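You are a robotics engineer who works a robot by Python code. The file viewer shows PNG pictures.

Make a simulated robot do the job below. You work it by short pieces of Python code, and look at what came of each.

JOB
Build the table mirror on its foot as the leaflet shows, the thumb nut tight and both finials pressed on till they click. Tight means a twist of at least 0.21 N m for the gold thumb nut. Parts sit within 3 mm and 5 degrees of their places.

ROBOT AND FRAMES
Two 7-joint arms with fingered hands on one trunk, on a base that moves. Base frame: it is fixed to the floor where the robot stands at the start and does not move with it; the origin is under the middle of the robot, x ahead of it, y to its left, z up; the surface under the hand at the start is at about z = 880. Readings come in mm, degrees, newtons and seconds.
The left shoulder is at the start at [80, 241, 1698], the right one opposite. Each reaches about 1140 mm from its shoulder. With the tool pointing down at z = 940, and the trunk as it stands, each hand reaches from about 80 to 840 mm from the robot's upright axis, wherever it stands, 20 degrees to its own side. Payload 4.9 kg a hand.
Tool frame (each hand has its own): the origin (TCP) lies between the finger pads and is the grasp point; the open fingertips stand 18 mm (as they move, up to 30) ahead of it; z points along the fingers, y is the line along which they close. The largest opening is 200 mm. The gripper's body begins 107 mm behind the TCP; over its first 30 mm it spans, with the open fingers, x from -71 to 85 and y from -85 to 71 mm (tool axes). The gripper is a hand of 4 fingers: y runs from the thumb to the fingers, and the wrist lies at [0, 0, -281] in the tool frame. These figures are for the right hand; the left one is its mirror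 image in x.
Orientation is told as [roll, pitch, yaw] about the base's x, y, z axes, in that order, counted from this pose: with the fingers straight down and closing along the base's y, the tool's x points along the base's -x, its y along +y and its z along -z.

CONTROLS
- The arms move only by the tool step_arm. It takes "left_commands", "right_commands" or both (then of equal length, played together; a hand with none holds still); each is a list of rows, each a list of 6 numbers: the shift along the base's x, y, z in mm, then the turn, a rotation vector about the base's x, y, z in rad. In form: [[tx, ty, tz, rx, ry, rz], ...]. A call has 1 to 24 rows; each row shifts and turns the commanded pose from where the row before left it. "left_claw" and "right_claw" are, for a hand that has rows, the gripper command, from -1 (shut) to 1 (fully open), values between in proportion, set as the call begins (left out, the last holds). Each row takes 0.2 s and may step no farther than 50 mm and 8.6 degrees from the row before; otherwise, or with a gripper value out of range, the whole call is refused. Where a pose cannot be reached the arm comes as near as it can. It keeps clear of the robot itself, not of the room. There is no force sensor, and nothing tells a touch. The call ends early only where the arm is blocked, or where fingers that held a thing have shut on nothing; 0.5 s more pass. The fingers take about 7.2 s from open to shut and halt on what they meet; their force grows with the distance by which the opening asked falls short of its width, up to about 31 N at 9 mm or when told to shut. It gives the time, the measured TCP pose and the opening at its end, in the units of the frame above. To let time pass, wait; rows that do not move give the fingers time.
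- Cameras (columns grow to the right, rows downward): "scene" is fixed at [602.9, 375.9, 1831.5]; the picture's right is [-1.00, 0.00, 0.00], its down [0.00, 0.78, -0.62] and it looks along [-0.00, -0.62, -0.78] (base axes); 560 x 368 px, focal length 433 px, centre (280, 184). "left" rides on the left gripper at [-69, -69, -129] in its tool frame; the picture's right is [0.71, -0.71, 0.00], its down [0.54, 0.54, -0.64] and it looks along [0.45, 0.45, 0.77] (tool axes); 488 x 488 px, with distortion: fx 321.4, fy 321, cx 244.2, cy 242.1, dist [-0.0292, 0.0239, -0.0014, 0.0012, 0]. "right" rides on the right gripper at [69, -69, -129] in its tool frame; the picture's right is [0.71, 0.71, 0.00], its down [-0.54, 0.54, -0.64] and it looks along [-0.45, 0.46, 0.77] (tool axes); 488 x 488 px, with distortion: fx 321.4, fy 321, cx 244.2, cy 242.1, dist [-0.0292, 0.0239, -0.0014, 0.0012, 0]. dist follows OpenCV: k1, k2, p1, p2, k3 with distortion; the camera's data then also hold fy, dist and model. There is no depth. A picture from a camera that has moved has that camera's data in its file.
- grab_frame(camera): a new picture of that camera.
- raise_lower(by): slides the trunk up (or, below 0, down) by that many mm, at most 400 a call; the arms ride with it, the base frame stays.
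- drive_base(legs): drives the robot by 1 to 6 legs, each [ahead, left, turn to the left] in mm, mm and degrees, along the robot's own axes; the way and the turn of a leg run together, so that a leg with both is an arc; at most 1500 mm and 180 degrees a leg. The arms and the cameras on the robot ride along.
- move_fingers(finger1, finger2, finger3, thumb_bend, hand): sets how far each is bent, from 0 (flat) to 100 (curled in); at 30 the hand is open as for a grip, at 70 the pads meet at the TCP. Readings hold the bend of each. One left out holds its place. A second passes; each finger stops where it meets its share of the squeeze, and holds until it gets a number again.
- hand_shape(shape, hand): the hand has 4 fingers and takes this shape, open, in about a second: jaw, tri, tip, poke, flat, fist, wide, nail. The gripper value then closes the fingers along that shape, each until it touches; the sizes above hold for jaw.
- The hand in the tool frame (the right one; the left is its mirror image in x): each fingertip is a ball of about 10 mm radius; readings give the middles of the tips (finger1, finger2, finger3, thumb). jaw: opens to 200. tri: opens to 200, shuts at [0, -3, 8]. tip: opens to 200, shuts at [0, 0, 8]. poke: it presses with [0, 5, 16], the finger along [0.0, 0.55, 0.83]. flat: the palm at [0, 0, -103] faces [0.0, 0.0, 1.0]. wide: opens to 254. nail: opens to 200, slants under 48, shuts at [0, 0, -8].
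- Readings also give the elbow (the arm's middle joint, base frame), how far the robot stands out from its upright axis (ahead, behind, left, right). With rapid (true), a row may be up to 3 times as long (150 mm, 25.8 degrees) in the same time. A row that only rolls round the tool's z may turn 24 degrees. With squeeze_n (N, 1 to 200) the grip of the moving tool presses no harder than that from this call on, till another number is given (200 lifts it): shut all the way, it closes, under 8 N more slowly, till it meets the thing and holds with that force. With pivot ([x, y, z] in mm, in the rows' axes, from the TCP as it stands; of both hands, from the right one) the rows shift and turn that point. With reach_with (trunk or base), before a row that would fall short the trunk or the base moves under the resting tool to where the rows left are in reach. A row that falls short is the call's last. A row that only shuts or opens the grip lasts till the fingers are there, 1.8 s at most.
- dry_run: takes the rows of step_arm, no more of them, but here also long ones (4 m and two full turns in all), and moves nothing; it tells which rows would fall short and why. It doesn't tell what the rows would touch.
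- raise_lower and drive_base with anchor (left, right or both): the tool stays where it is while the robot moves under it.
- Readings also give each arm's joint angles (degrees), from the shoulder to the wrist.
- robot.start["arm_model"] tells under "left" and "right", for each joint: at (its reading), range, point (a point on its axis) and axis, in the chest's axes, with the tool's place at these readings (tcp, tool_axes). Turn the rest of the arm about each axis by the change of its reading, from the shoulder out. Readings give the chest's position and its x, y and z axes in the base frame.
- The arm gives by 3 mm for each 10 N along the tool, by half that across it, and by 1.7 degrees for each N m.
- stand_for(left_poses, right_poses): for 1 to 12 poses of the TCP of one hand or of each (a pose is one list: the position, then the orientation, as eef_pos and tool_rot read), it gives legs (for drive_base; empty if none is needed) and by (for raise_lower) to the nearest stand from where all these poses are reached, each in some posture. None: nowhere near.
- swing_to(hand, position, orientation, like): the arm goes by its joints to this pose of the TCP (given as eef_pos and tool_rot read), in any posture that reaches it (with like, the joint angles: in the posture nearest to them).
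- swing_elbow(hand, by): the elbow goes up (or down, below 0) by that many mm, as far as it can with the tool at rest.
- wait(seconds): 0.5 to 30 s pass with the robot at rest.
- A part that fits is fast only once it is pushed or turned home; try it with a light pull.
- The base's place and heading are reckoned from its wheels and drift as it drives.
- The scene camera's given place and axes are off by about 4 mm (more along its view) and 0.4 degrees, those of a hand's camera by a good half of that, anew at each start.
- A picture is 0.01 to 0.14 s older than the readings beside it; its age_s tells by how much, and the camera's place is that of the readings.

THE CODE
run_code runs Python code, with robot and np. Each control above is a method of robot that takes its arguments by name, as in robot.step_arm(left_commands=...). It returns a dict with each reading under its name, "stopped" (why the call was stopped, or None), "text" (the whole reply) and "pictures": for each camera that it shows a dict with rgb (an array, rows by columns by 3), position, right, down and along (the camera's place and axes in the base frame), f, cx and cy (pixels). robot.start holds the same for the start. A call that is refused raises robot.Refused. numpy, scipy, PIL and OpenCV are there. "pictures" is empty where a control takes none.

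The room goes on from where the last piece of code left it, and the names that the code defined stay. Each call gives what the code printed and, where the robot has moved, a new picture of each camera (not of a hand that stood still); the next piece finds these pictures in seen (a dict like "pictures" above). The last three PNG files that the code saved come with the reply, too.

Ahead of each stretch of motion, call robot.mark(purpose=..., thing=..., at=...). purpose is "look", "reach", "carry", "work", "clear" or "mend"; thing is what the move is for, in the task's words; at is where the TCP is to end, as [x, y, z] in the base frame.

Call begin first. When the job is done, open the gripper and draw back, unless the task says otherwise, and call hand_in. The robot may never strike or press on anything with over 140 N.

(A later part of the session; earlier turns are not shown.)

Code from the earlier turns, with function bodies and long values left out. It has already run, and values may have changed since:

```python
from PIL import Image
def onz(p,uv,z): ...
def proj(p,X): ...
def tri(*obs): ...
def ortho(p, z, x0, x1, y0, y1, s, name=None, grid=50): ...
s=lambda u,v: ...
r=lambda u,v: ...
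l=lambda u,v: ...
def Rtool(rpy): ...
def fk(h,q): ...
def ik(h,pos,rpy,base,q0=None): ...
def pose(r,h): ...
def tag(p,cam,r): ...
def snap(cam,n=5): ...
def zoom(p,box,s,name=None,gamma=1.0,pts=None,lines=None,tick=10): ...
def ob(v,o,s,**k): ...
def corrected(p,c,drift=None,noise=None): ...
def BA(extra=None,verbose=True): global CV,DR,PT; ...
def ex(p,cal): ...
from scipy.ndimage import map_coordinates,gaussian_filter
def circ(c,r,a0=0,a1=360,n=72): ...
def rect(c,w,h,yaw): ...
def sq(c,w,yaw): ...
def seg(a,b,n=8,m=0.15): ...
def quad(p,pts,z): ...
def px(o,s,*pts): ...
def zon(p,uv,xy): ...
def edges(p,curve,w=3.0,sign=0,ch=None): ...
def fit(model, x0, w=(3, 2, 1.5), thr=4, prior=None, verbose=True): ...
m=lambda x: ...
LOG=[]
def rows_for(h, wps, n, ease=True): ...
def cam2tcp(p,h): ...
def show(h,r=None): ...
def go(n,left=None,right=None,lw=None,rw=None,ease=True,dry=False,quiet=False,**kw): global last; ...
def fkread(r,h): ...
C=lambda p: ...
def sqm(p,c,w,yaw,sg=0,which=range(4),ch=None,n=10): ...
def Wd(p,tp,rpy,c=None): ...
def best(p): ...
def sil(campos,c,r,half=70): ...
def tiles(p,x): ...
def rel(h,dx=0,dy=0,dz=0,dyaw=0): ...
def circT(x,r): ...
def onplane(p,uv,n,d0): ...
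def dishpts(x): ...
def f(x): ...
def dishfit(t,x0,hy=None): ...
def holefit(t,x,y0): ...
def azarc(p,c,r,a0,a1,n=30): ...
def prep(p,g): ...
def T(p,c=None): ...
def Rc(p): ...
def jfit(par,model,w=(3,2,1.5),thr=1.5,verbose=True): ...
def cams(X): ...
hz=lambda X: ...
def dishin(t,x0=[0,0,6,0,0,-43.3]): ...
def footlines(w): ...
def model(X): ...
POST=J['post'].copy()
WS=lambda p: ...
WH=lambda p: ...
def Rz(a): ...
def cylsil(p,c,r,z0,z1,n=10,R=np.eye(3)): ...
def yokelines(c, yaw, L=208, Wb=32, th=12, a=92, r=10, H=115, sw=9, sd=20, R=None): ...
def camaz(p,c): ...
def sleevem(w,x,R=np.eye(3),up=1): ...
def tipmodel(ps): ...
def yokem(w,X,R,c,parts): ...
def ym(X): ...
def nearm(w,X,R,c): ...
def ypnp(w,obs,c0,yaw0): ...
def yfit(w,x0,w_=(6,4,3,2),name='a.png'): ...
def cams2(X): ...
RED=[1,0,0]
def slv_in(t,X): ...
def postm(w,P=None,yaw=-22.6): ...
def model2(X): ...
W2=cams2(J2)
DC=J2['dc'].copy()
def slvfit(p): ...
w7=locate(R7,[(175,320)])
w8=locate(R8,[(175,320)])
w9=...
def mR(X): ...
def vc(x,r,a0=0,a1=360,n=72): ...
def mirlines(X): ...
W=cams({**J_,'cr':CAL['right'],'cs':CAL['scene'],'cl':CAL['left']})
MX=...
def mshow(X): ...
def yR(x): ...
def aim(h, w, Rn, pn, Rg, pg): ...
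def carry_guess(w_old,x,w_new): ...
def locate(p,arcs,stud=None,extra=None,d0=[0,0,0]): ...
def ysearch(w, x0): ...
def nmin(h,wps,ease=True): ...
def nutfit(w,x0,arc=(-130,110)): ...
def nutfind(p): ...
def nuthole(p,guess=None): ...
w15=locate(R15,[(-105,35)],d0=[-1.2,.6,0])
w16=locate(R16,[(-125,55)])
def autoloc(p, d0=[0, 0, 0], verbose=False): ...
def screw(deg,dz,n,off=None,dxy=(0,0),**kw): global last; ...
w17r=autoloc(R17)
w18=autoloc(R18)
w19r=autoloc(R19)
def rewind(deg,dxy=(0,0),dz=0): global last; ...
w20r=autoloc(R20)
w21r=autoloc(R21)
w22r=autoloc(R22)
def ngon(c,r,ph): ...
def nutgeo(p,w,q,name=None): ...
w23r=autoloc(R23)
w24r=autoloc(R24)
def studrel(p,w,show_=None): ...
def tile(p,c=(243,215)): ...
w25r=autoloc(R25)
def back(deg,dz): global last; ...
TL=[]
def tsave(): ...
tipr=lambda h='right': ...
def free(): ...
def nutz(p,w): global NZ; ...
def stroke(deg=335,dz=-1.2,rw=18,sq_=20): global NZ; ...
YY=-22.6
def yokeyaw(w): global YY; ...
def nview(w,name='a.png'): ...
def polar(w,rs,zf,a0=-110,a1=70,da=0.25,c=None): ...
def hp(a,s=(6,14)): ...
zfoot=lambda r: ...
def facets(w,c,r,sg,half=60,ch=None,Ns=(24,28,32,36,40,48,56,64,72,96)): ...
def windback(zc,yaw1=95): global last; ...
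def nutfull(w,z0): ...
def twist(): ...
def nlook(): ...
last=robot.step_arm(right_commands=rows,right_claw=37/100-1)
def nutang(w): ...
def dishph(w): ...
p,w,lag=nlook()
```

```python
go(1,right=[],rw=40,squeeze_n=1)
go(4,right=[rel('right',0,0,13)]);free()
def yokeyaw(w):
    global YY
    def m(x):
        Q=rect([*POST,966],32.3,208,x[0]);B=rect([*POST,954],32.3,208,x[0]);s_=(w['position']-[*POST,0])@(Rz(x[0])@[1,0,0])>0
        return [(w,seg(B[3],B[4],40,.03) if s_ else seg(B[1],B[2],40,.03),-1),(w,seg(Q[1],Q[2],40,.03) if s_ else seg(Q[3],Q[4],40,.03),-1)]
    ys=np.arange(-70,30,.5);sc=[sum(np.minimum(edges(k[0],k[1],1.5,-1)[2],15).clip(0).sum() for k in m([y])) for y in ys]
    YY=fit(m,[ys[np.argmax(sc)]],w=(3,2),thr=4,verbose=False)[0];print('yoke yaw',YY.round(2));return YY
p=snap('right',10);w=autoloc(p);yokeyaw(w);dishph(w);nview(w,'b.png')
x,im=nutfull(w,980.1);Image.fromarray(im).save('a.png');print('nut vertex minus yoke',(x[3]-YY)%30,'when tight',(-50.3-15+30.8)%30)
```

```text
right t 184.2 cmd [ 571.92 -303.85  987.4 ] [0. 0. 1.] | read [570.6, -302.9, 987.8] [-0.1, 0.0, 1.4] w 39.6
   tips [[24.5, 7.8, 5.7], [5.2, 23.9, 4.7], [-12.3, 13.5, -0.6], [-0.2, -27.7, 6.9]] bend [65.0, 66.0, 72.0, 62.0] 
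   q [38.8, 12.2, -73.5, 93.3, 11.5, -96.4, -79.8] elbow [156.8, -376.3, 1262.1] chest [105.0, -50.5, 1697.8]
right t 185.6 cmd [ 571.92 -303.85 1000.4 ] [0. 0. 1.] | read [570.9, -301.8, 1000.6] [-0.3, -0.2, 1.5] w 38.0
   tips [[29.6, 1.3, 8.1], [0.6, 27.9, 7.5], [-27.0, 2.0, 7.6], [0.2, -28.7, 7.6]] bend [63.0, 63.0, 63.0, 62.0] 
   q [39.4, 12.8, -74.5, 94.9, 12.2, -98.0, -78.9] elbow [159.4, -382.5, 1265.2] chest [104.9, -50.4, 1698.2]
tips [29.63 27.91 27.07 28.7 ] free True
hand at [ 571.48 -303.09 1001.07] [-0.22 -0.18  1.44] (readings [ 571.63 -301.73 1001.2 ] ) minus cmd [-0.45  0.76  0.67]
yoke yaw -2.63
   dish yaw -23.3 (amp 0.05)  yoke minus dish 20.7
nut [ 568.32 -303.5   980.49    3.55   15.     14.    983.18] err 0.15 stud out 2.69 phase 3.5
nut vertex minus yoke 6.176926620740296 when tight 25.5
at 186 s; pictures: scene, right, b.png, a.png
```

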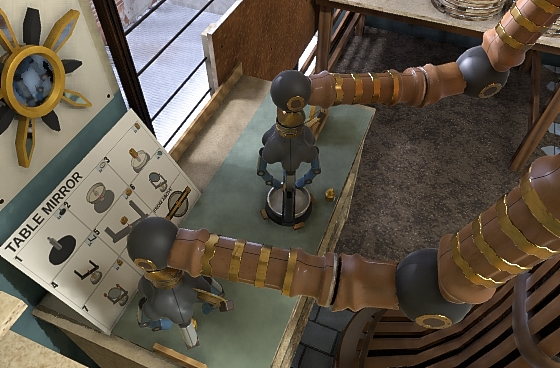

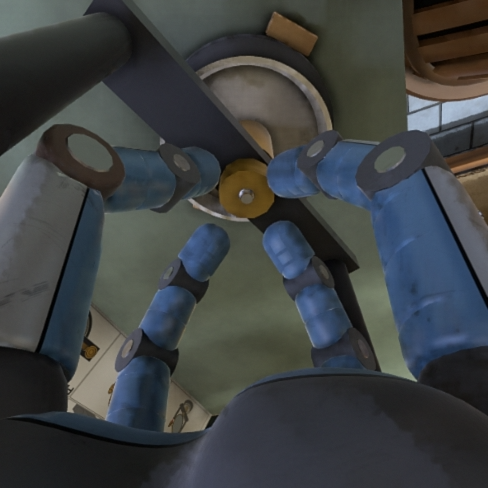

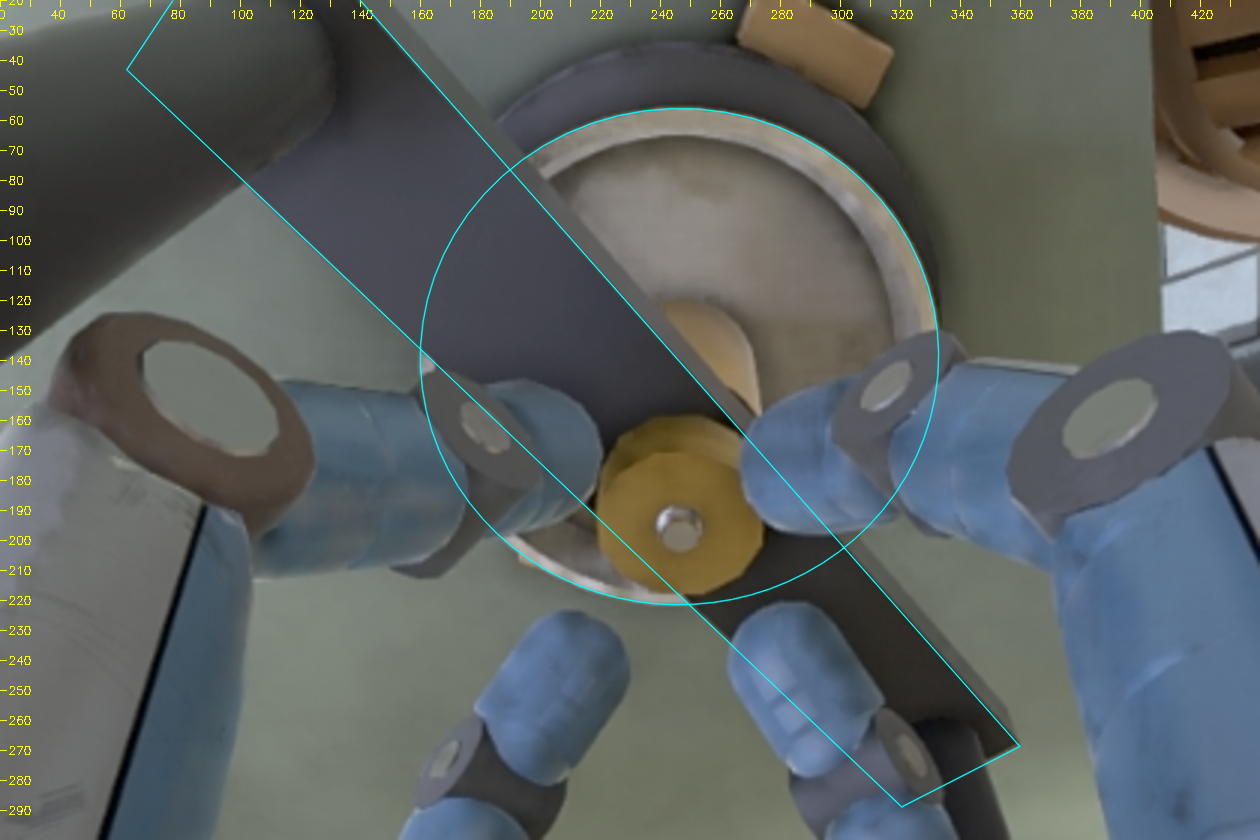

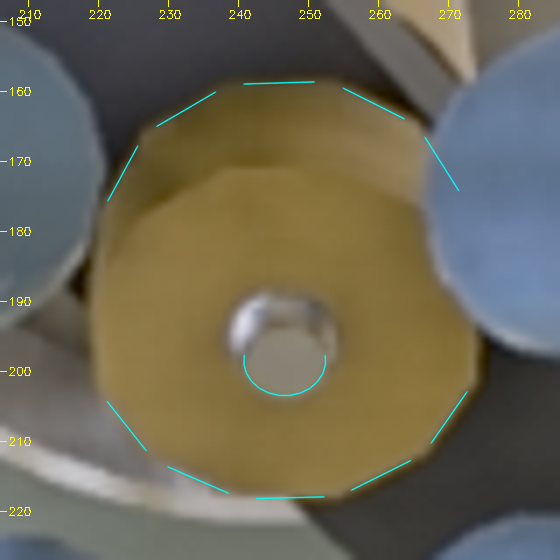

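```python
def dishph(w,guess=None):
    g=YY if guess is None else guess
    v=facets(w,DC,56.18,1,68,None,(64,))[64];v2=facets(w,DC,51.6,-1,35,None,(64,))[64]
    f=lambda v:(np.degrees(np.angle(v))/64-2.8125-g+2.8125)%5.625-2.8125+g
    print('   dish yaw %.1f (amp %.2f)  yoke minus dish %.1f (mod 5.6)'%(f(v),abs(v),YY-f(v)));return f(v)
go(3,right=[rel('right',-2.6,-0.5,-6),rel('right',-2.6,-0.5,-13.8)],quiet=True)
p,w,lag=nlook();dishph(w,-6.6)
screw(-3.3,0,2)
p,w,lag=nlook();dishph(w,-6.6)
```

```text
hand at [ 568.66 -303.16  988.33] [-0.05 -0.1   1.5 ] (readings [ 568.   -302.21  988.71] ) minus cmd [-0.66  1.19  1.73]
yoke yaw -2.63
   LAG 0.50 side give [ 1.3  0.2 -0.7  0.2] r [29.63 28.3  29.31 28.7 ] w 40.1
   dish yaw -6.6 (amp 0.04)  yoke minus dish 4.0 (mod 5.6)
right t 187.2 cmd [ 569.32 -304.35  986.6 ] [ 0.   0.  -2.3] | read [567.3, -303.3, 988.1] [-0.1, 0.1, -1.9] w 40.5
   tips [[29.6, 1.3, 8.1], [-0.5, 30.6, 7.6], [-29.3, 0.7, 8.1], [0.2, -28.7, 7.6]] bend [62.0, 62.0, 62.0, 62.0] 
   q [39.6, 11.6, -73.9, 93.6, 11.0, -96.6, -76.9] elbow [153.0, -374.2, 1262.0] chest [105.0, -50.3, 1698.1]
hand at [ 568.55 -303.7   987.78] [-0.16  0.05 -1.95] (readings [ 567.41 -303.31  987.82] ) minus cmd [-0.77  0.65  1.18]
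yoke yaw -2.81
   LAG 0.35 side give [ 1.3  0.5 -0.7  0.2] r [29.63 30.6  29.31 28.7 ] w 40.5
   dish yaw -5.6 (amp 0.05)  yoke minus dish 2.8 (mod 5.6)
at 187 s; pictures: scene, right
```

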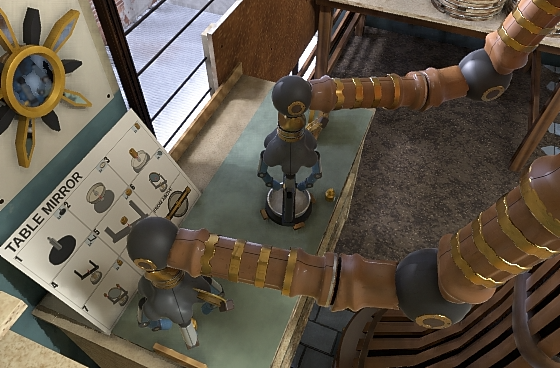

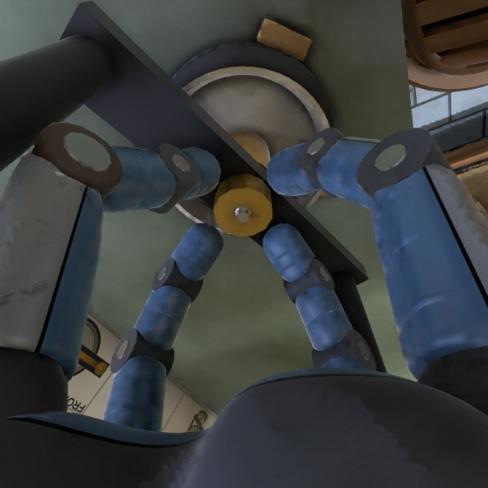

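```python
def prof(t):
    a=(t.astype(float)/255)**(2.2/0.7)
    # stud column: bluest spot near the middle
    b=gaussian_filter(a[...,2],12)[230:330,170:250];v,u=np.unravel_index(b.argmax(),b.shape);u+=170;v+=230
    R=a[:,u-12:u+12,0].mean(1);B=a[:,u-8:u+8,2].mean(1);G=a[:,u-12:u+12,1].mean(1)
    def e(x,lo,hi,sg):
        g=np.gradient(gaussian_filter(x,2))[lo:hi]*sg;i=g.argmax();w_=np.clip(g-0.3*g[i],0,None);w_[abs(np.arange(len(g))-i)>10]=0;return (lo+(w_@np.arange(len(g)))/w_.sum())/6
    nb=e(R,22,70,1);nt=e(R,95,150,1);sf=e(B,v+10,v+50,-1);ft=e(R-G,375,430,-1)
    return np.array([nb,nt,sf,ft,sf-(nt+ft)/2,sf-nt,ft-nt])
lab=['20','-5','-30','-32','-44','-56','-68','-80','-86','-92','-98','-104','-54back','1bunch','1open','-2']
for k,t in zip(lab,TL[-16:]): print(k,prof(t))
x,im=nutfull(w,980.3)
Image.fromarray(np.vstack([np.hstack([TL[-16],TL[-15],TL[-14]]),np.hstack([TL[-4],TL[-2],TL[-1]])])).save('a.png')
```

```text
20 [ 7.23 21.27 46.27 68.6   1.33 24.99 47.32]
-5 [ 7.25 21.   46.73 68.15  2.15 25.72 47.15]
-30 [ 7.11 20.44 53.94 68.12  9.66 33.5  47.68]
-32 [ 7.51 21.32 45.67 68.94  0.54 24.35 47.62]
-44 [ 7.21 21.27 54.97 68.9   9.88 33.7  47.63]
-56 [ 7.07 21.   54.79 68.72  9.93 33.79 47.73]
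-68 [ 6.82 20.82 54.6  68.45  9.97 33.78 47.63]
-80 [ 6.98 20.97 54.79 68.76  9.93 33.82 47.79]
-86 [ 6.93 20.93 54.79 68.65  9.99 33.86 47.72]
-92 [ 6.76 20.64 54.74 68.36 10.24 34.1  47.72]
-98 [ 6.65 20.57 54.74 68.35 10.28 34.17 47.78]
-104 [ 6.46 20.44 54.45 68.24 10.11 34.01 47.81]
-54back [ 8.57 22.71 57.07 68.13 11.65 34.36 45.42]
1bunch [11.34 17.17 44.56 63.16  4.4  27.39 46.  ]
1open [ 5.65 19.44 43.14 66.72  0.06 23.7  47.29]
-2 [ 7.17 20.85 46.32 67.72  2.03 25.47 46.87]
nut [ 568.39 -303.5   980.09    3.55   15.     14.    983.07] err 0.11 stud out 2.98 phase 3.6
at 187 s; pictures: a.png
```

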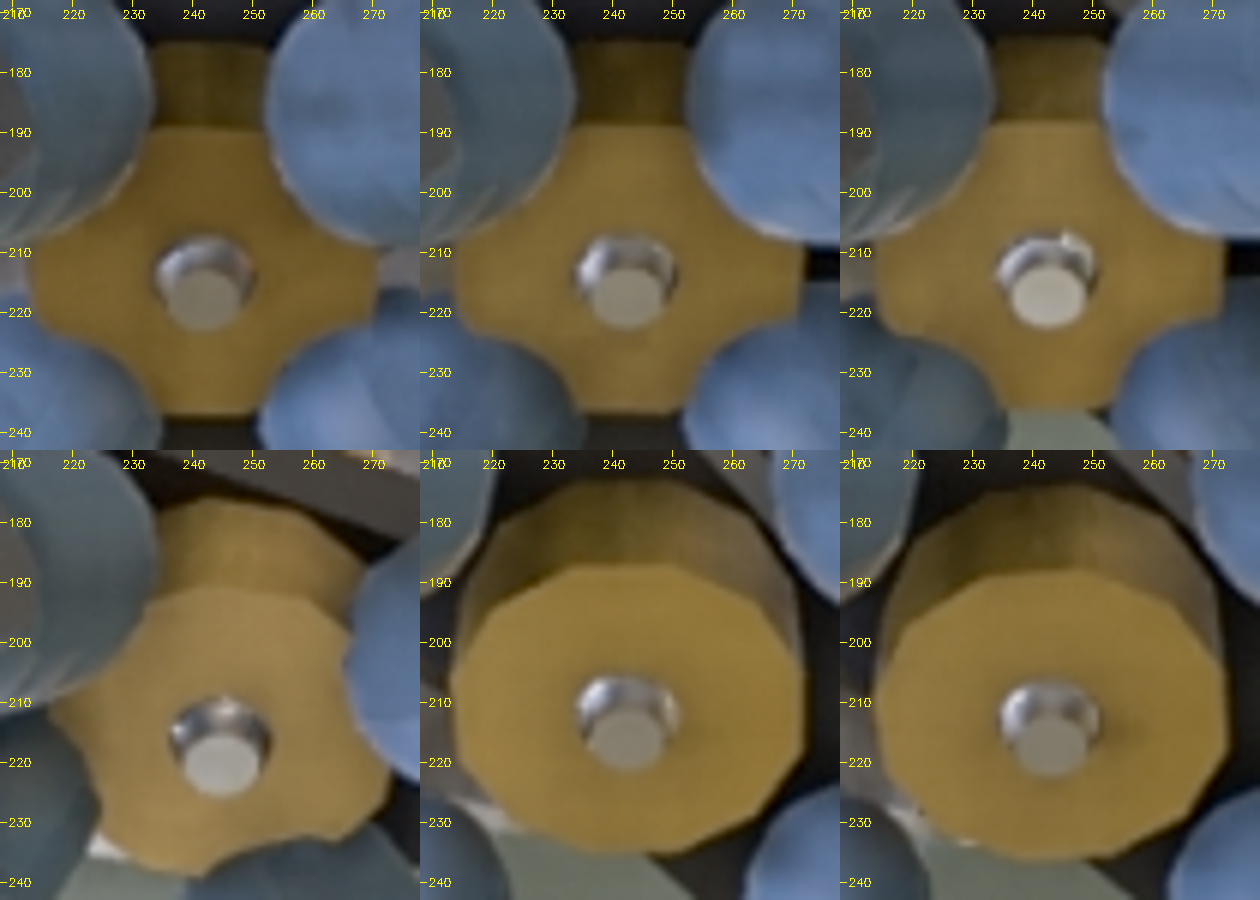

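```python
pF=snap('right',24);wF=autoloc(pF)
def resid(w,c,r,sg,a0,a1,ch,g=1.0,wd=2.0):
    q=dict(w);prep(q,g);n=int((a1-a0)*3);A=np.linspace(a0,a1,n);cv=circ(c,r,a0,a1,n)
    uv=proj(q,cv);t=np.gradient(uv,axis=0);t/=np.linalg.norm(t,axis=1)[:,None];nn=np.stack([t[:,1],-t[:,0]],1)
    s_=np.arange(-wd,wd+.01,.1);Q=uv[:,None]+s_[None,:,None]*nn[:,None]
    pr=np.stack([map_coordinates(a,[Q[...,1]-.5,Q[...,0]-.5],order=3) for a in q['sm']],-1)@np.array(ch,float)
    G=np.gradient(pr,axis=1)*sg;G=np.clip(G-0.4*G.max(1,keepdims=True),0,None);e=(G@s_)/(G.sum(1)+1e-9)
    e=e-gaussian_filter(e,18);return A,np.clip(e,-.4,.4)
import matplotlib;matplotlib.use('Agg');import matplotlib.pyplot as plt
fig,ax=plt.subplots(2,2,figsize=(14,9));Ns=np.arange(16,140)
for j,(nm,c,r_,sg,ch,half) in enumerate((('foot',[*POST,901.3],61.8,1,[0,0,1],35),('dish',DC,56.18,1,[.3,.4,.3],60))):
    tot=0
    for w_ in(W['L10'],W2['R6'],w7,w8,w9,W2['L14'],w15,w16,w17r,w18,w19r,w20r,w21r,w22r,w23r,w24r,w25r):
        a=camaz(w_,c)+180;A,e=resid(w_,c,r_,sg,a-half,a+half,ch);tot=tot+np.array([2*np.mean(e*np.exp(1j*N*np.radians(A))) for N in Ns])/17
    ax[0,j].plot(Ns,abs(tot));ax[0,j].set_title(nm);k=abs(tot).argmax();print(nm,Ns[k],abs(tot[k]),np.degrees(np.angle(tot[k]))/Ns[k],'64:',abs(tot[48]),np.degrees(np.angle(tot[48]))/64)
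    a=camaz(wF,c)+180;A,e=resid(wF,c,r_,sg,a-(80 if j else 50),a+30,ch);F=np.array([2*np.mean(e*np.exp(1j*N*np.radians(A))) for N in Ns]);ax[1,j].plot(Ns,abs(F));print(' now 64:',abs(F[48]),np.degrees(np.angle(F[48]))/64,'peak N:',abs(F[k]),np.degrees(np.angle(F[k]))/Ns[k])
plt.savefig('a.png');plt.close()
```

```text
hand at [ 568.55 -303.69  987.74] [-0.16  0.05 -1.95] (readings [ 567.41 -303.31  987.82] ) minus cmd [-0.77  0.66  1.14]
Traceback (most recent call last):
  File "code83", line 10, in <module>
    import matplotlib;matplotlib.use('Agg');import matplotlib.pyplot as plt
    ^^^^^^^^^^^^^^^^^
ModuleNotFoundError: No module named 'matplotlib'
at 187 s; pictures: none, as the robot has not moved
```

```python
p,w,lag=nlook();dishph(w)
x,im=nutfull(w,980.1)
Image.fromarray(p['rgb'].astype(np.uint8)).resize((976,976),Image.BICUBIC).save('a.png')
ps=snap('scene',5)
Image.fromarray(ps['rgb'].astype(np.uint8)).resize((1120,736),Image.BICUBIC).save('b.png')
print(last['text'])
print(MX)
```

```text
hand at [ 568.55 -303.68  987.71] [-0.16  0.05 -1.95] (readings [ 567.41 -303.31  987.82] ) minus cmd [-0.77  0.67  1.11]
yoke yaw -2.82
   LAG 0.35 side give [ 1.3  0.5 -0.7  0.2] r [29.63 30.6  29.31 28.7 ] w 40.5
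   dish yaw -0.0 (amp 0.05)  yoke minus dish -2.8 (mod 5.6)
nut [ 568.4  -303.45  979.96    3.52   15.     14.    982.94] err 0.11 stud out 2.98 phase 3.5
t: 187.2
left_eef_pos: [787.2, 24.3, 974.5]
left_tool_rot: [-0.1, -0.3, -158.1]
left_width: 62.1
left_shape: jaw
left_bend: [58.0, 58.0, 58.0, 57.0]
left_fingertips: [[-40.9, -0.4, 8.0], [-0.2, 39.7, 8.7], [40.2, -0.4, 7.6], [-0.5, -39.9, 7.7]]
left_joint angles: [5.4, 9.0, 7.4, 86.0, -1.0, -95.1, -57.0]
left_elbow: [378.3, 109.1, 1260.9]
right_eef_pos: [567.3, -303.3, 988.1]
right_tool_rot: [-0.1, 0.1, -1.9]
right_width: 40.5
right_shape: jaw
right_bend: [62.0, 62.0, 62.0, 62.0]
right_fingertips: [[29.6, 1.3, 8.1], [-0.5, 30.6, 7.6], [-29.3, 0.7, 8.1], [0.2, -28.7, 7.6]]
right_joint angles: [39.6, 11.6, -73.9, 93.6, 11.0, -96.6, -76.9]
right_elbow: [153.0, -374.2, 1262.0]
right joints allow a turn about the tool's z of: [250.0, -150.0]
trunk travel left (down, up): [-716.0, 124.0]
robot x, y, heading: [100.5, -47.2, -24.1]
stands out: [670.0, 300.0, 421.0, 353.0]
chest position: [105.0, -50.3, 1698.1]
chest axes: [[0.9131, -0.4078, -0.0032], [0.4078, 0.9131, -0.0007], [0.0032, -0.0007, 1.0]]
{'c': array([ 469.96, -612.72,  969.11]), 'yaw': np.float64(-23.97051123163618), 't': [0, 0], 'th': 14, 'sp': 10, 'r': 75, 'lp': np.float64(98.35260479805969)}
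at 187 s; pictures: a.png, b.png
```

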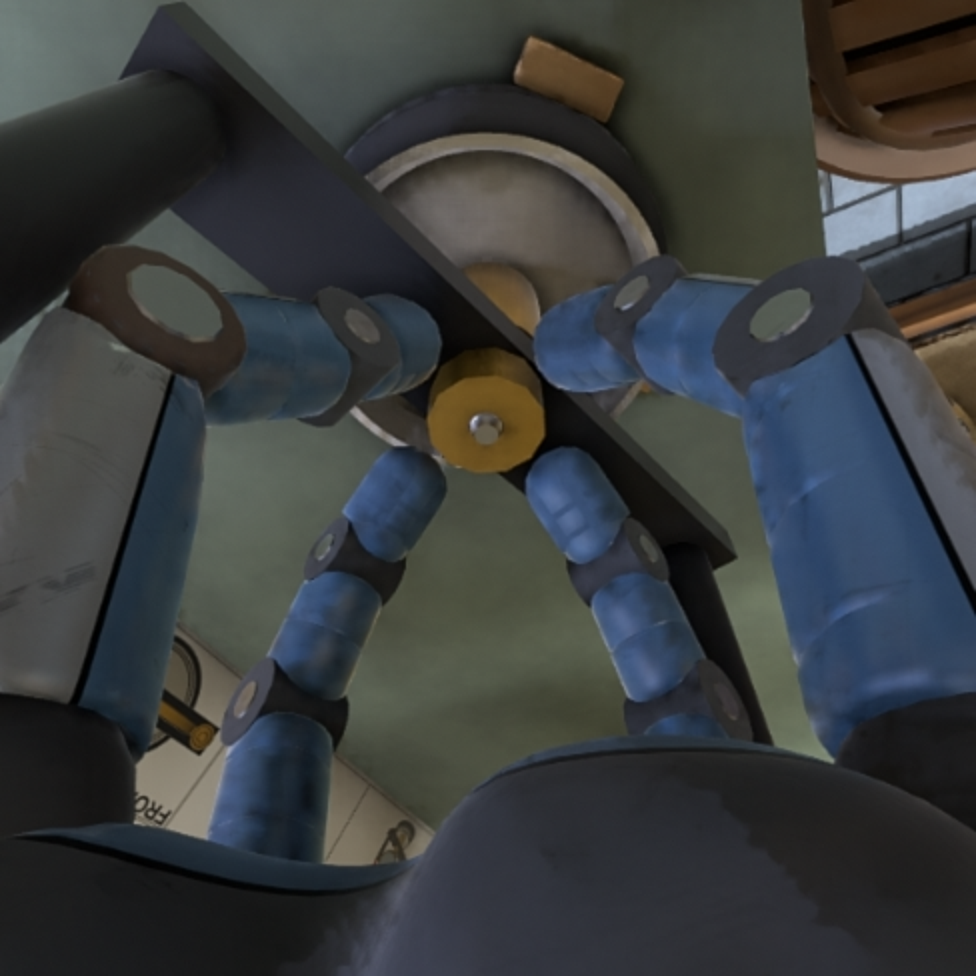

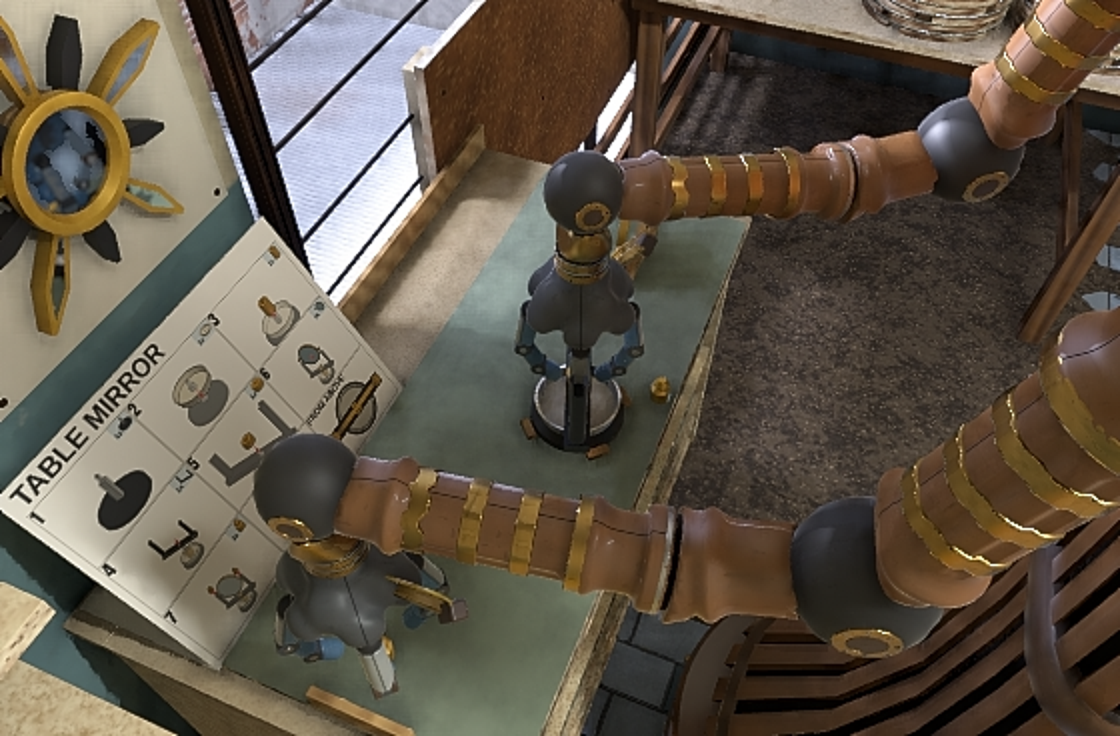

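```python
robot.mark(purpose='work',thing='thumb nut',at=[569.3,-304.3,989.3])
go(1,right=[rel('right',dz=2.7)],rw=22,squeeze_n=20,quiet=True)
print(last['right_width'],tipr())
screw(-24,0,3)
p,w,lag=nlook();dishph(w)
x,im=nutfull(w,980.1);print('nut-yoke',(x[3]-YY)%30)
```

```text
25.8 [23.41 23.61 23.5  22.9 ]
right t 189.0 cmd [ 569.32 -304.35  989.3 ] [  0.    0.  -26.3] | read [568.4, -305.1, 989.1] [-0.1, -0.2, -25.4] w 27.8
   tips [[21.1, -3.9, 5.6], [5.6, 21.5, 6.3], [-19.9, 4.4, 4.5], [0.4, -21.1, 6.8]] bend [66.0, 66.0, 67.0, 65.0] 
   q [36.0, 9.5, -68.0, 93.8, 8.7, -97.1, -55.9] elbow [152.9, -360.4, 1258.8] chest [105.8, -50.5, 1698.2]
hand at [ 569.06 -304.92  989.07] [ -0.08  -0.15 -25.39] (readings [ 569.24 -304.79  989.53] ) minus cmd [-0.27 -0.57 -0.23]
yoke yaw -3.26
   LAG 0.91 side give [-3.9 -5.6 -4.4  0.4] r [21.46 22.22 20.38 21.1 ] w 27.8
   dish yaw -0.7 (amp 0.03)  yoke minus dish -2.5 (mod 5.6)
nut [ 568.14 -303.57  980.91    2.91   15.     14.    983.69] err 0.2 stud out 2.78 phase 2.9
nut-yoke 6.176413619447908
at 189 s; pictures: scene, right
```

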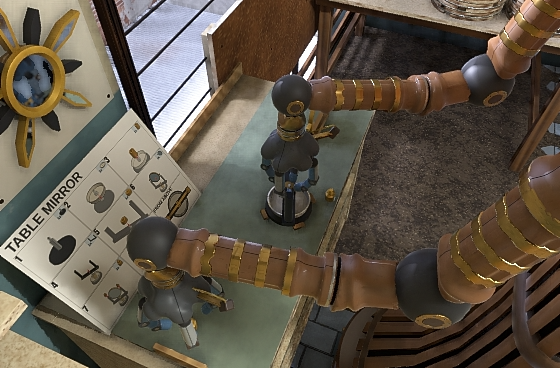

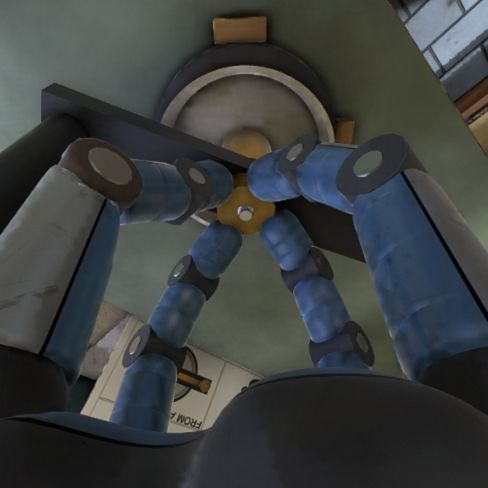

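```python
a=zoom(w,(200,165,290,255),8,None,0.6)
Image.fromarray(a).save('a.png');Image.fromarray(im).save('b.png')
print(len(TL));Image.fromarray(np.hstack(TL[-3:])).save('c.png')
for h,e,r in LOG[-12:]: print(h,e,r['t'],r[h+'_eef_pos'],r[h+'_width'],r[h+'_fingertips'])
```

```text
32
right [ 571.62 -304.35  987.2     0.      0.   -240.  ] 148.7 [569.8, -302.7, 988.3] 49.1 [[33.6, -0.3, 6.8], [-0.1, 31.2, 7.0], [-32.4, 0.1, 7.1], [-0.5, -33.5, 7.0]]
right [ 571.62 -304.35 1000.8     0.      0.   -235.  ] 150.3 [570.6, -303.3, 1000.5] 48.2 [[34.6, -0.7, 9.2], [-0.2, 34.9, 9.4], [-33.8, 0.0, 7.9], [-0.6, -35.7, 8.2]]
right [ 571.62 -304.35  989.8     0.      0.     95.  ] 155.0 [569.6, -302.5, 989.4] 35.6 [[28.0, -0.5, 8.5], [-0.3, 27.3, 7.9], [-27.9, -0.1, 8.5], [-0.1, -27.5, 7.1]]
right [ 571.62 -304.35  989.8     0.      0.     95.  ] 156.3 [570.3, -303.0, 988.4] 24.9 [[20.7, -0.4, 7.1], [0.4, 20.5, 7.3], [-20.5, -0.5, 7.4], [0.1, -20.3, 8.1]]
right [ 571.62 -304.35  991.1     0.      0.   -240.  ] 162.0 [570.0, -304.1, 990.5] 50.6 [[35.1, -0.1, 8.9], [0.1, 35.4, 7.5], [-35.1, -0.3, 8.5], [-0.1, -34.5, 7.8]]
right [ 571.92 -303.85 1000.6     0.      0.   -240.  ] 163.0 [571.3, -303.0, 1001.2] 50.6 [[35.1, -0.1, 8.9], [0.1, 35.4, 7.5], [-35.1, -0.3, 8.5], [-0.1, -34.5, 7.8]]
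right [ 571.92 -303.85  989.6     0.      0.     95.  ] 167.6 [569.6, -304.2, 988.1] 37.3 [[27.7, -0.2, 8.8], [-0.3, 27.5, 8.1], [-28.2, -0.4, 8.0], [0.6, -27.2, 8.0]]
right [ 571.92 -303.85  989.6     0.      0.     95.  ] 168.8 [569.2, -303.6, 988.6] 29.4 [[19.6, 0.3, 6.1], [-0.2, 19.4, 5.9], [-21.6, -0.3, 6.5], [-0.3, -21.9, 7.4]]
right [ 571.92 -303.85  987.4     0.      0.      1.  ] 184.2 [570.6, -302.9, 987.8] 39.6 [[24.5, 7.8, 5.7], [5.2, 23.9, 4.7], [-12.3, 13.5, -0.6], [-0.2, -27.7, 6.9]]
right [ 571.92 -303.85 1000.4     0.      0.      1.  ] 185.6 [570.9, -301.8, 1000.6] 38.0 [[29.6, 1.3, 8.1], [0.6, 27.9, 7.5], [-27.0, 2.0, 7.6], [0.2, -28.7, 7.6]]
right [ 569.32 -304.35  986.6     0.      0.      1.  ] 186.6 [567.4, -302.5, 988.3] 40.1 [[29.6, 1.3, 8.1], [-0.2, 28.3, 7.6], [-29.3, 0.7, 8.1], [0.2, -28.7, 7.6]]
right [ 569.32 -304.35  989.3     0.      0.     -2.3 ] 187.9 [568.1, -304.3, 989.1] 25.8 [[23.4, 0.6, 7.6], [0.6, 23.6, 8.2], [-23.5, 0.0, 8.5], [0.4, -22.9, 8.7]]
at 189 s; pictures: a.png, b.png, c.png
```

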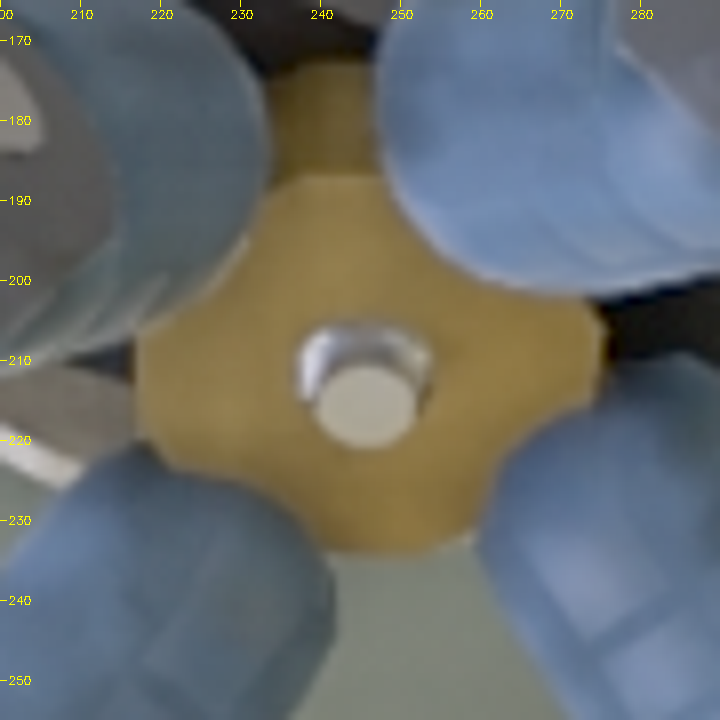

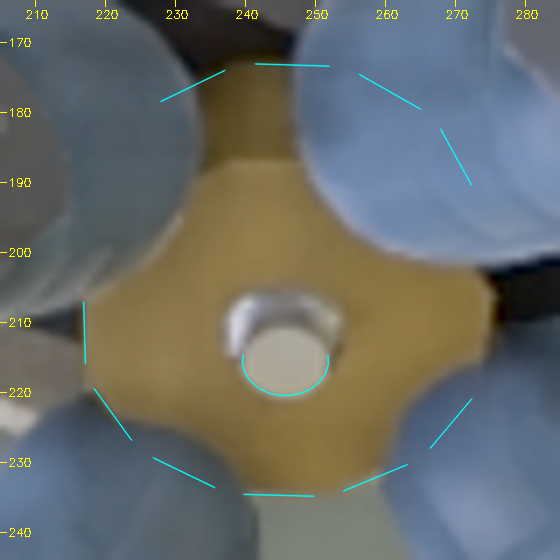

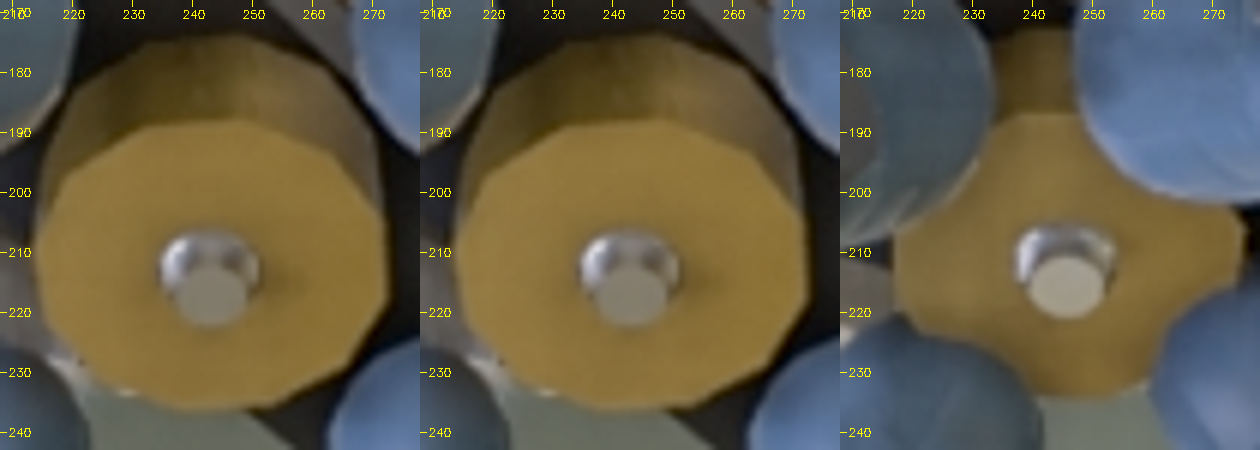

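```python
screw(-8,-5.8,2)
p,w,lag=nlook();dishph(w)
x,im=nutfull(w,980.1);print('nut-yoke',(x[3]-YY)%30);Image.fromarray(im).save('b.png')
```

```text
right t 189.9 cmd [ 569.32 -304.35  983.5 ] [  0.    0.  -34.3] | read [565.9, -302.0, 987.2] [-0.3, -0.4, -33.1] w 27.5
   tips [[19.7, -5.4, 6.0], [5.1, 19.9, 5.9], [-21.4, 6.4, 6.0], [0.4, -21.1, 6.8]] bend [68.0, 67.0, 66.0, 65.0] 
   q [34.6, 9.1, -66.3, 93.5, 7.9, -97.0, -48.4] elbow [155.0, -356.3, 1257.7] chest [102.3, -49.0, 1698.4]
hand at [ 567.09 -303.27  987.42] [ -0.3   -0.37 -33.15] (readings [ 566.49 -302.25  987.62] ) minus cmd [-2.23  1.08  3.92]
yoke yaw -3.28
   LAG 1.15 side give [-5.4 -5.1 -6.4  0.4] r [20.43 20.54 22.34 21.1 ] w 27.5
   dish yaw -5.6 (amp 0.05)  yoke minus dish 2.3 (mod 5.6)
nut [ 568.32 -303.46  980.33    3.39   15.     14.    983.21] err 0.2 stud out 2.88 phase 3.4
nut-yoke 6.678555002457555
at 190 s; pictures: scene, right, b.png
```

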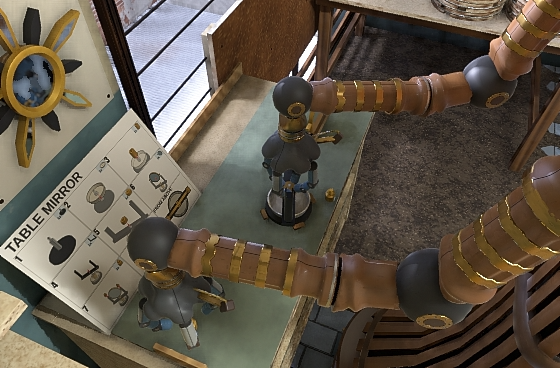

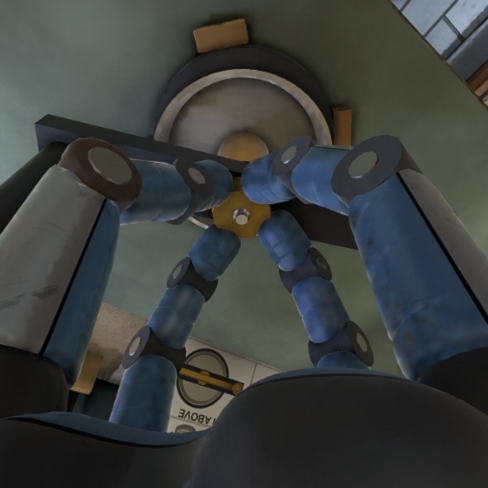

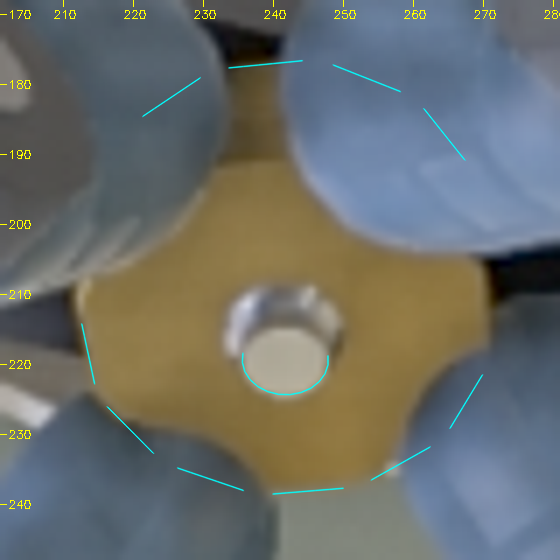

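```python
screw(-10,0,2)
p,w,lag=nlook();dishph(w)
x,im=nutfull(w,980.1);print('nut-yoke',(x[3]-YY)%30);Image.fromarray(im).save('b.png');nview(w)
```

```text
right t 190.8 cmd [ 569.32 -304.35  983.5 ] [  0.    0.  -44.3] | read [568.8, -300.2, 988.5] [-0.3, -0.6, -43.2] w 28.0
   tips [[7.0, 15.5, -2.2], [-10.5, 16.6, 3.7], [-20.3, 4.3, 5.8], [0.9, -22.7, 8.0]] bend [73.0, 69.0, 67.0, 64.0] 
   q [32.8, 8.7, -64.4, 93.5, 7.2, -96.9, -38.5] elbow [153.0, -351.8, 1259.2] chest [104.4, -48.9, 1697.1]
hand at [ 569.77 -301.26  987.8 ] [ -0.31  -0.6  -43.19] (readings [ 569.26 -300.26  988.18] ) minus cmd [0.45 3.09 4.3 ]
yoke yaw -2.59
   LAG 1.11 side give [15.5 10.5 -4.3  0.9] r [17.01 19.64 20.75 22.72] w 28.0
   dish yaw -0.4 (amp 0.05)  yoke minus dish -2.2 (mod 5.6)
nut [ 568.75 -303.6   979.59    0.2    15.     14.    982.94] err 0.16 stud out 3.35 phase 0.2
nut-yoke 2.7957110519724715
at 191 s; pictures: scene, right, b.png, a.png
```

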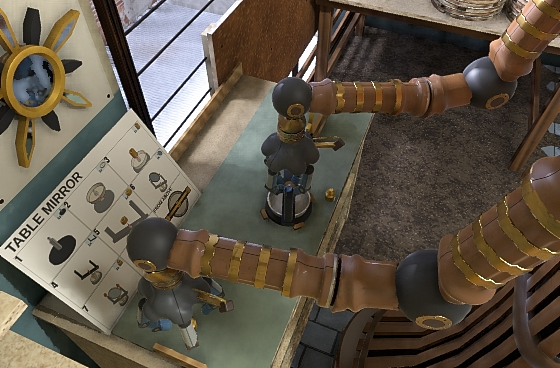

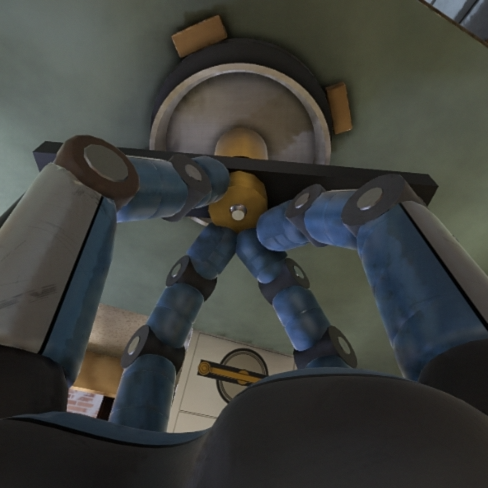

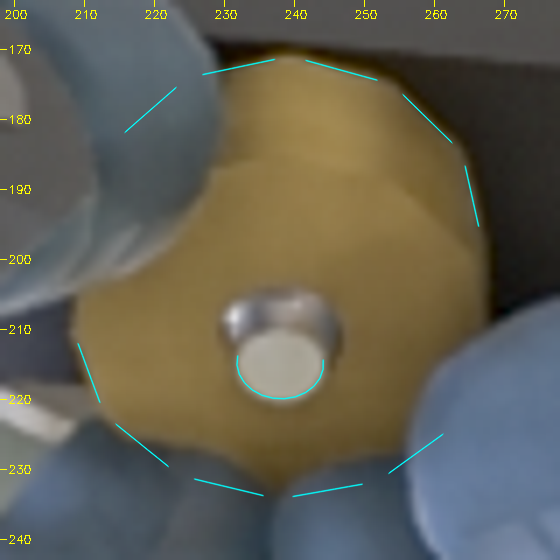

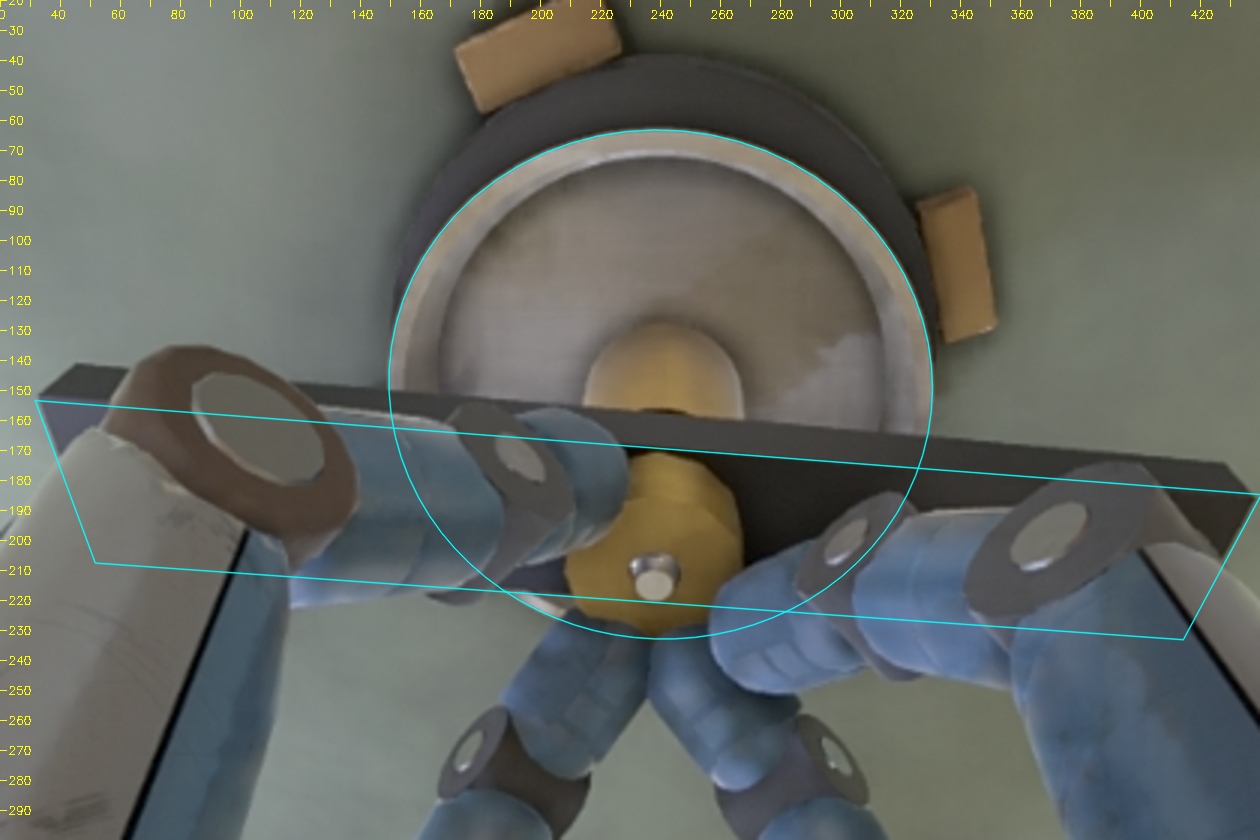

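```python
robot.mark(purpose='clear',thing='thumb nut',at=[569.3,-304.3,990])
go(2,right=[rel('right',dz=6.3)],rw=50,quiet=True)
if not free(): go(1,right=[],rw=50,quiet=True);free()
p,w,lag=nlook();dishph(w)
x,im=nutfull(w,980.1);print('nut-yoke',(x[3]-YY)%30);Image.fromarray(im).save('b.png');print(last['right_fingertips'])
```

```text
tips [20.8  24.86 26.87 28.8 ] free False
tips [34.91 35.51 34.13 34.9 ] free True
hand at [ 568.03 -303.89  990.  ] [ -0.3   -0.4  -43.89] (readings [ 567.62 -304.36  990.46] ) minus cmd [-1.29  0.46  0.2 ]
yoke yaw -3.0
   LAG 0.41 side give [ 0.7  0.7 -1.4  0.3] r [34.91 35.51 34.13 34.9 ] w 50.7
   dish yaw -0.6 (amp 0.05)  yoke minus dish -2.4 (mod 5.6)
nut [ 568.5  -303.55  980.33    0.46   15.     14.    983.17] err 0.15 stud out 2.85 phase 0.5
nut-yoke 3.460141151372558
[[34.9, 0.7, 8.2], [-0.7, 35.5, 8.1], [-34.1, 1.4, 7.5], [0.3, -34.9, 7.9]]
at 192 s; pictures: scene, right, b.png
```

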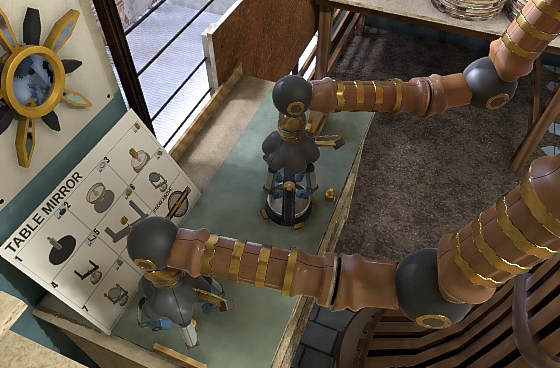

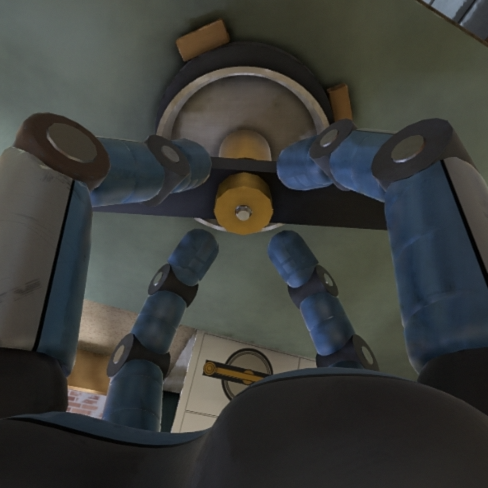

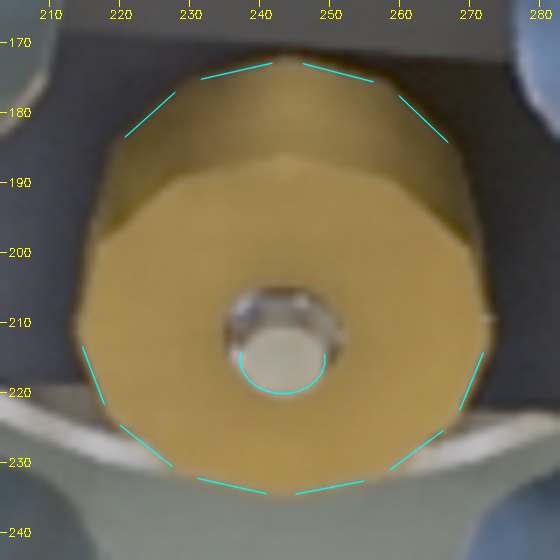

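```python
robot.mark(purpose='work',thing='thumb nut',at=[569.3,-304.3,987])
go(1,right=[rel('right',dx=.5,dz=-1.0)],rw=22,squeeze_n=20,quiet=True);print(tipr())
if tipr().max()>25: go(1,right=[],rw=22,quiet=True);print(tipr())
screw(-18,-5.3,3,dxy=(.7,-.4))
p,w,lag=nlook();dishph(w)
x,im=nutfull(w,980.1);print('nut-yoke',(x[3]-YY)%30);Image.fromarray(im).save('b.png')
```

```text
[23.71 24.5  23.   22.91]
right t 193.9 cmd [ 570.52 -304.75  983.5 ] [  0.    0.  -62.3] | read [567.8, -304.8, 987.1] [-0.2, -0.1, -61.5] w 29.5
   tips [[21.8, -3.9, 6.1], [3.7, 20.1, 4.8], [-18.5, 3.3, 4.8], [-0.4, -21.4, 7.3]] bend [66.0, 67.0, 68.0, 64.0] 
   q [30.0, 8.3, -60.6, 93.1, 7.1, -97.3, -21.4] elbow [155.5, -350.7, 1259.1] chest [104.2, -49.7, 1698.2]
hand at [ 569.17 -304.89  987.01] [ -0.23  -0.06 -61.46] (readings [ 568.7  -304.22  987.51] ) minus cmd [-1.36 -0.14  3.51]
yoke yaw -2.78
   LAG 0.84 side give [-3.9 -3.7 -3.3 -0.4] r [22.15 20.44 18.79 21.4 ] w 29.5
   dish yaw -0.3 (amp 0.05)  yoke minus dish -2.5 (mod 5.6)
nut [ 568.8  -303.67  979.63    0.36   15.     14.    982.75] err 0.13 stud out 3.12 phase 0.4
nut-yoke 3.131945848036616
at 194 s; pictures: scene, right, b.png
```

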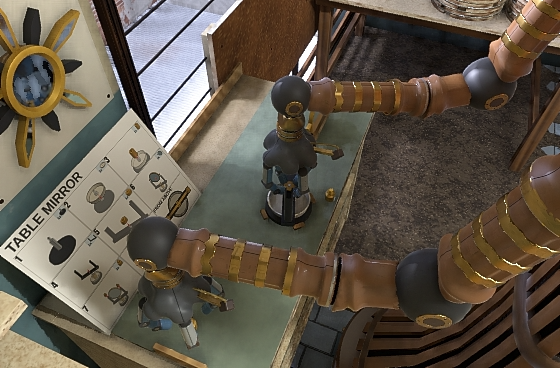

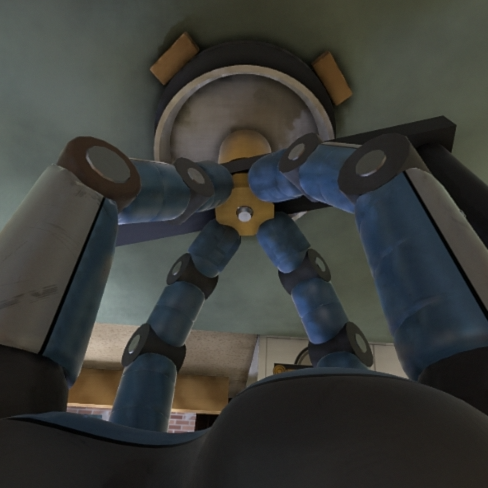

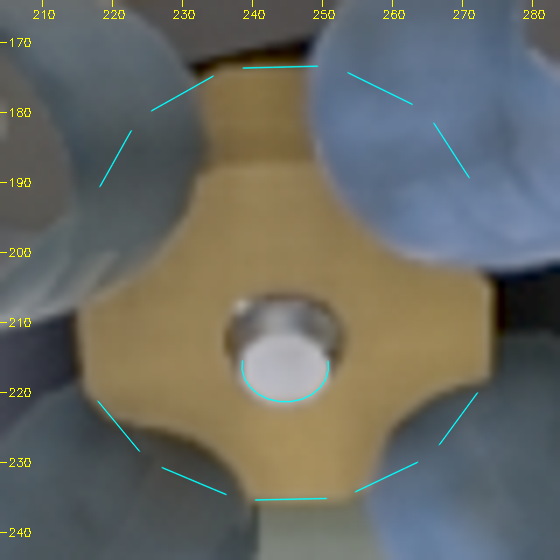

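```python
screw(-12,-0.8,2)
p,w,lag=nlook();dishph(w)
x,im=nutfull(w,980.1);print('nut-yoke',(x[3]-YY)%30);Image.fromarray(im).save('b.png')
```

```text
right t 194.9 cmd [ 570.52 -304.75  982.7 ] [  0.    0.  -74.3] | read [567.5, -305.1, 986.9] [-0.3, -0.1, -73.0] w 29.1
   tips [[20.9, -5.7, 5.2], [6.5, 20.2, 4.6], [-17.9, 5.9, 5.0], [-0.4, -21.4, 7.3]] bend [66.0, 67.0, 68.0, 64.0] 
   q [28.3, 8.1, -58.5, 92.9, 6.7, -97.3, -10.2] elbow [155.6, -345.6, 1257.3] chest [103.3, -50.1, 1699.5]
hand at [ 568.93 -305.14  986.76] [ -0.33  -0.12 -73.  ] (readings [ 567.74 -304.69  987.18] ) minus cmd [-1.59 -0.39  4.06]
yoke yaw -3.29
   LAG 1.30 side give [-5.7 -6.5 -5.9 -0.4] r [21.66 21.22 18.85 21.4 ] w 29.1
   dish yaw -6.1 (amp 0.03)  yoke minus dish 2.8 (mod 5.6)
nut [ 568.6  -303.61  979.93    0.21   15.     14.    983.14] err 0.09 stud out 3.2 phase 0.2
nut-yoke 3.49505288610244
at 195 s; pictures: scene, right, b.png
```

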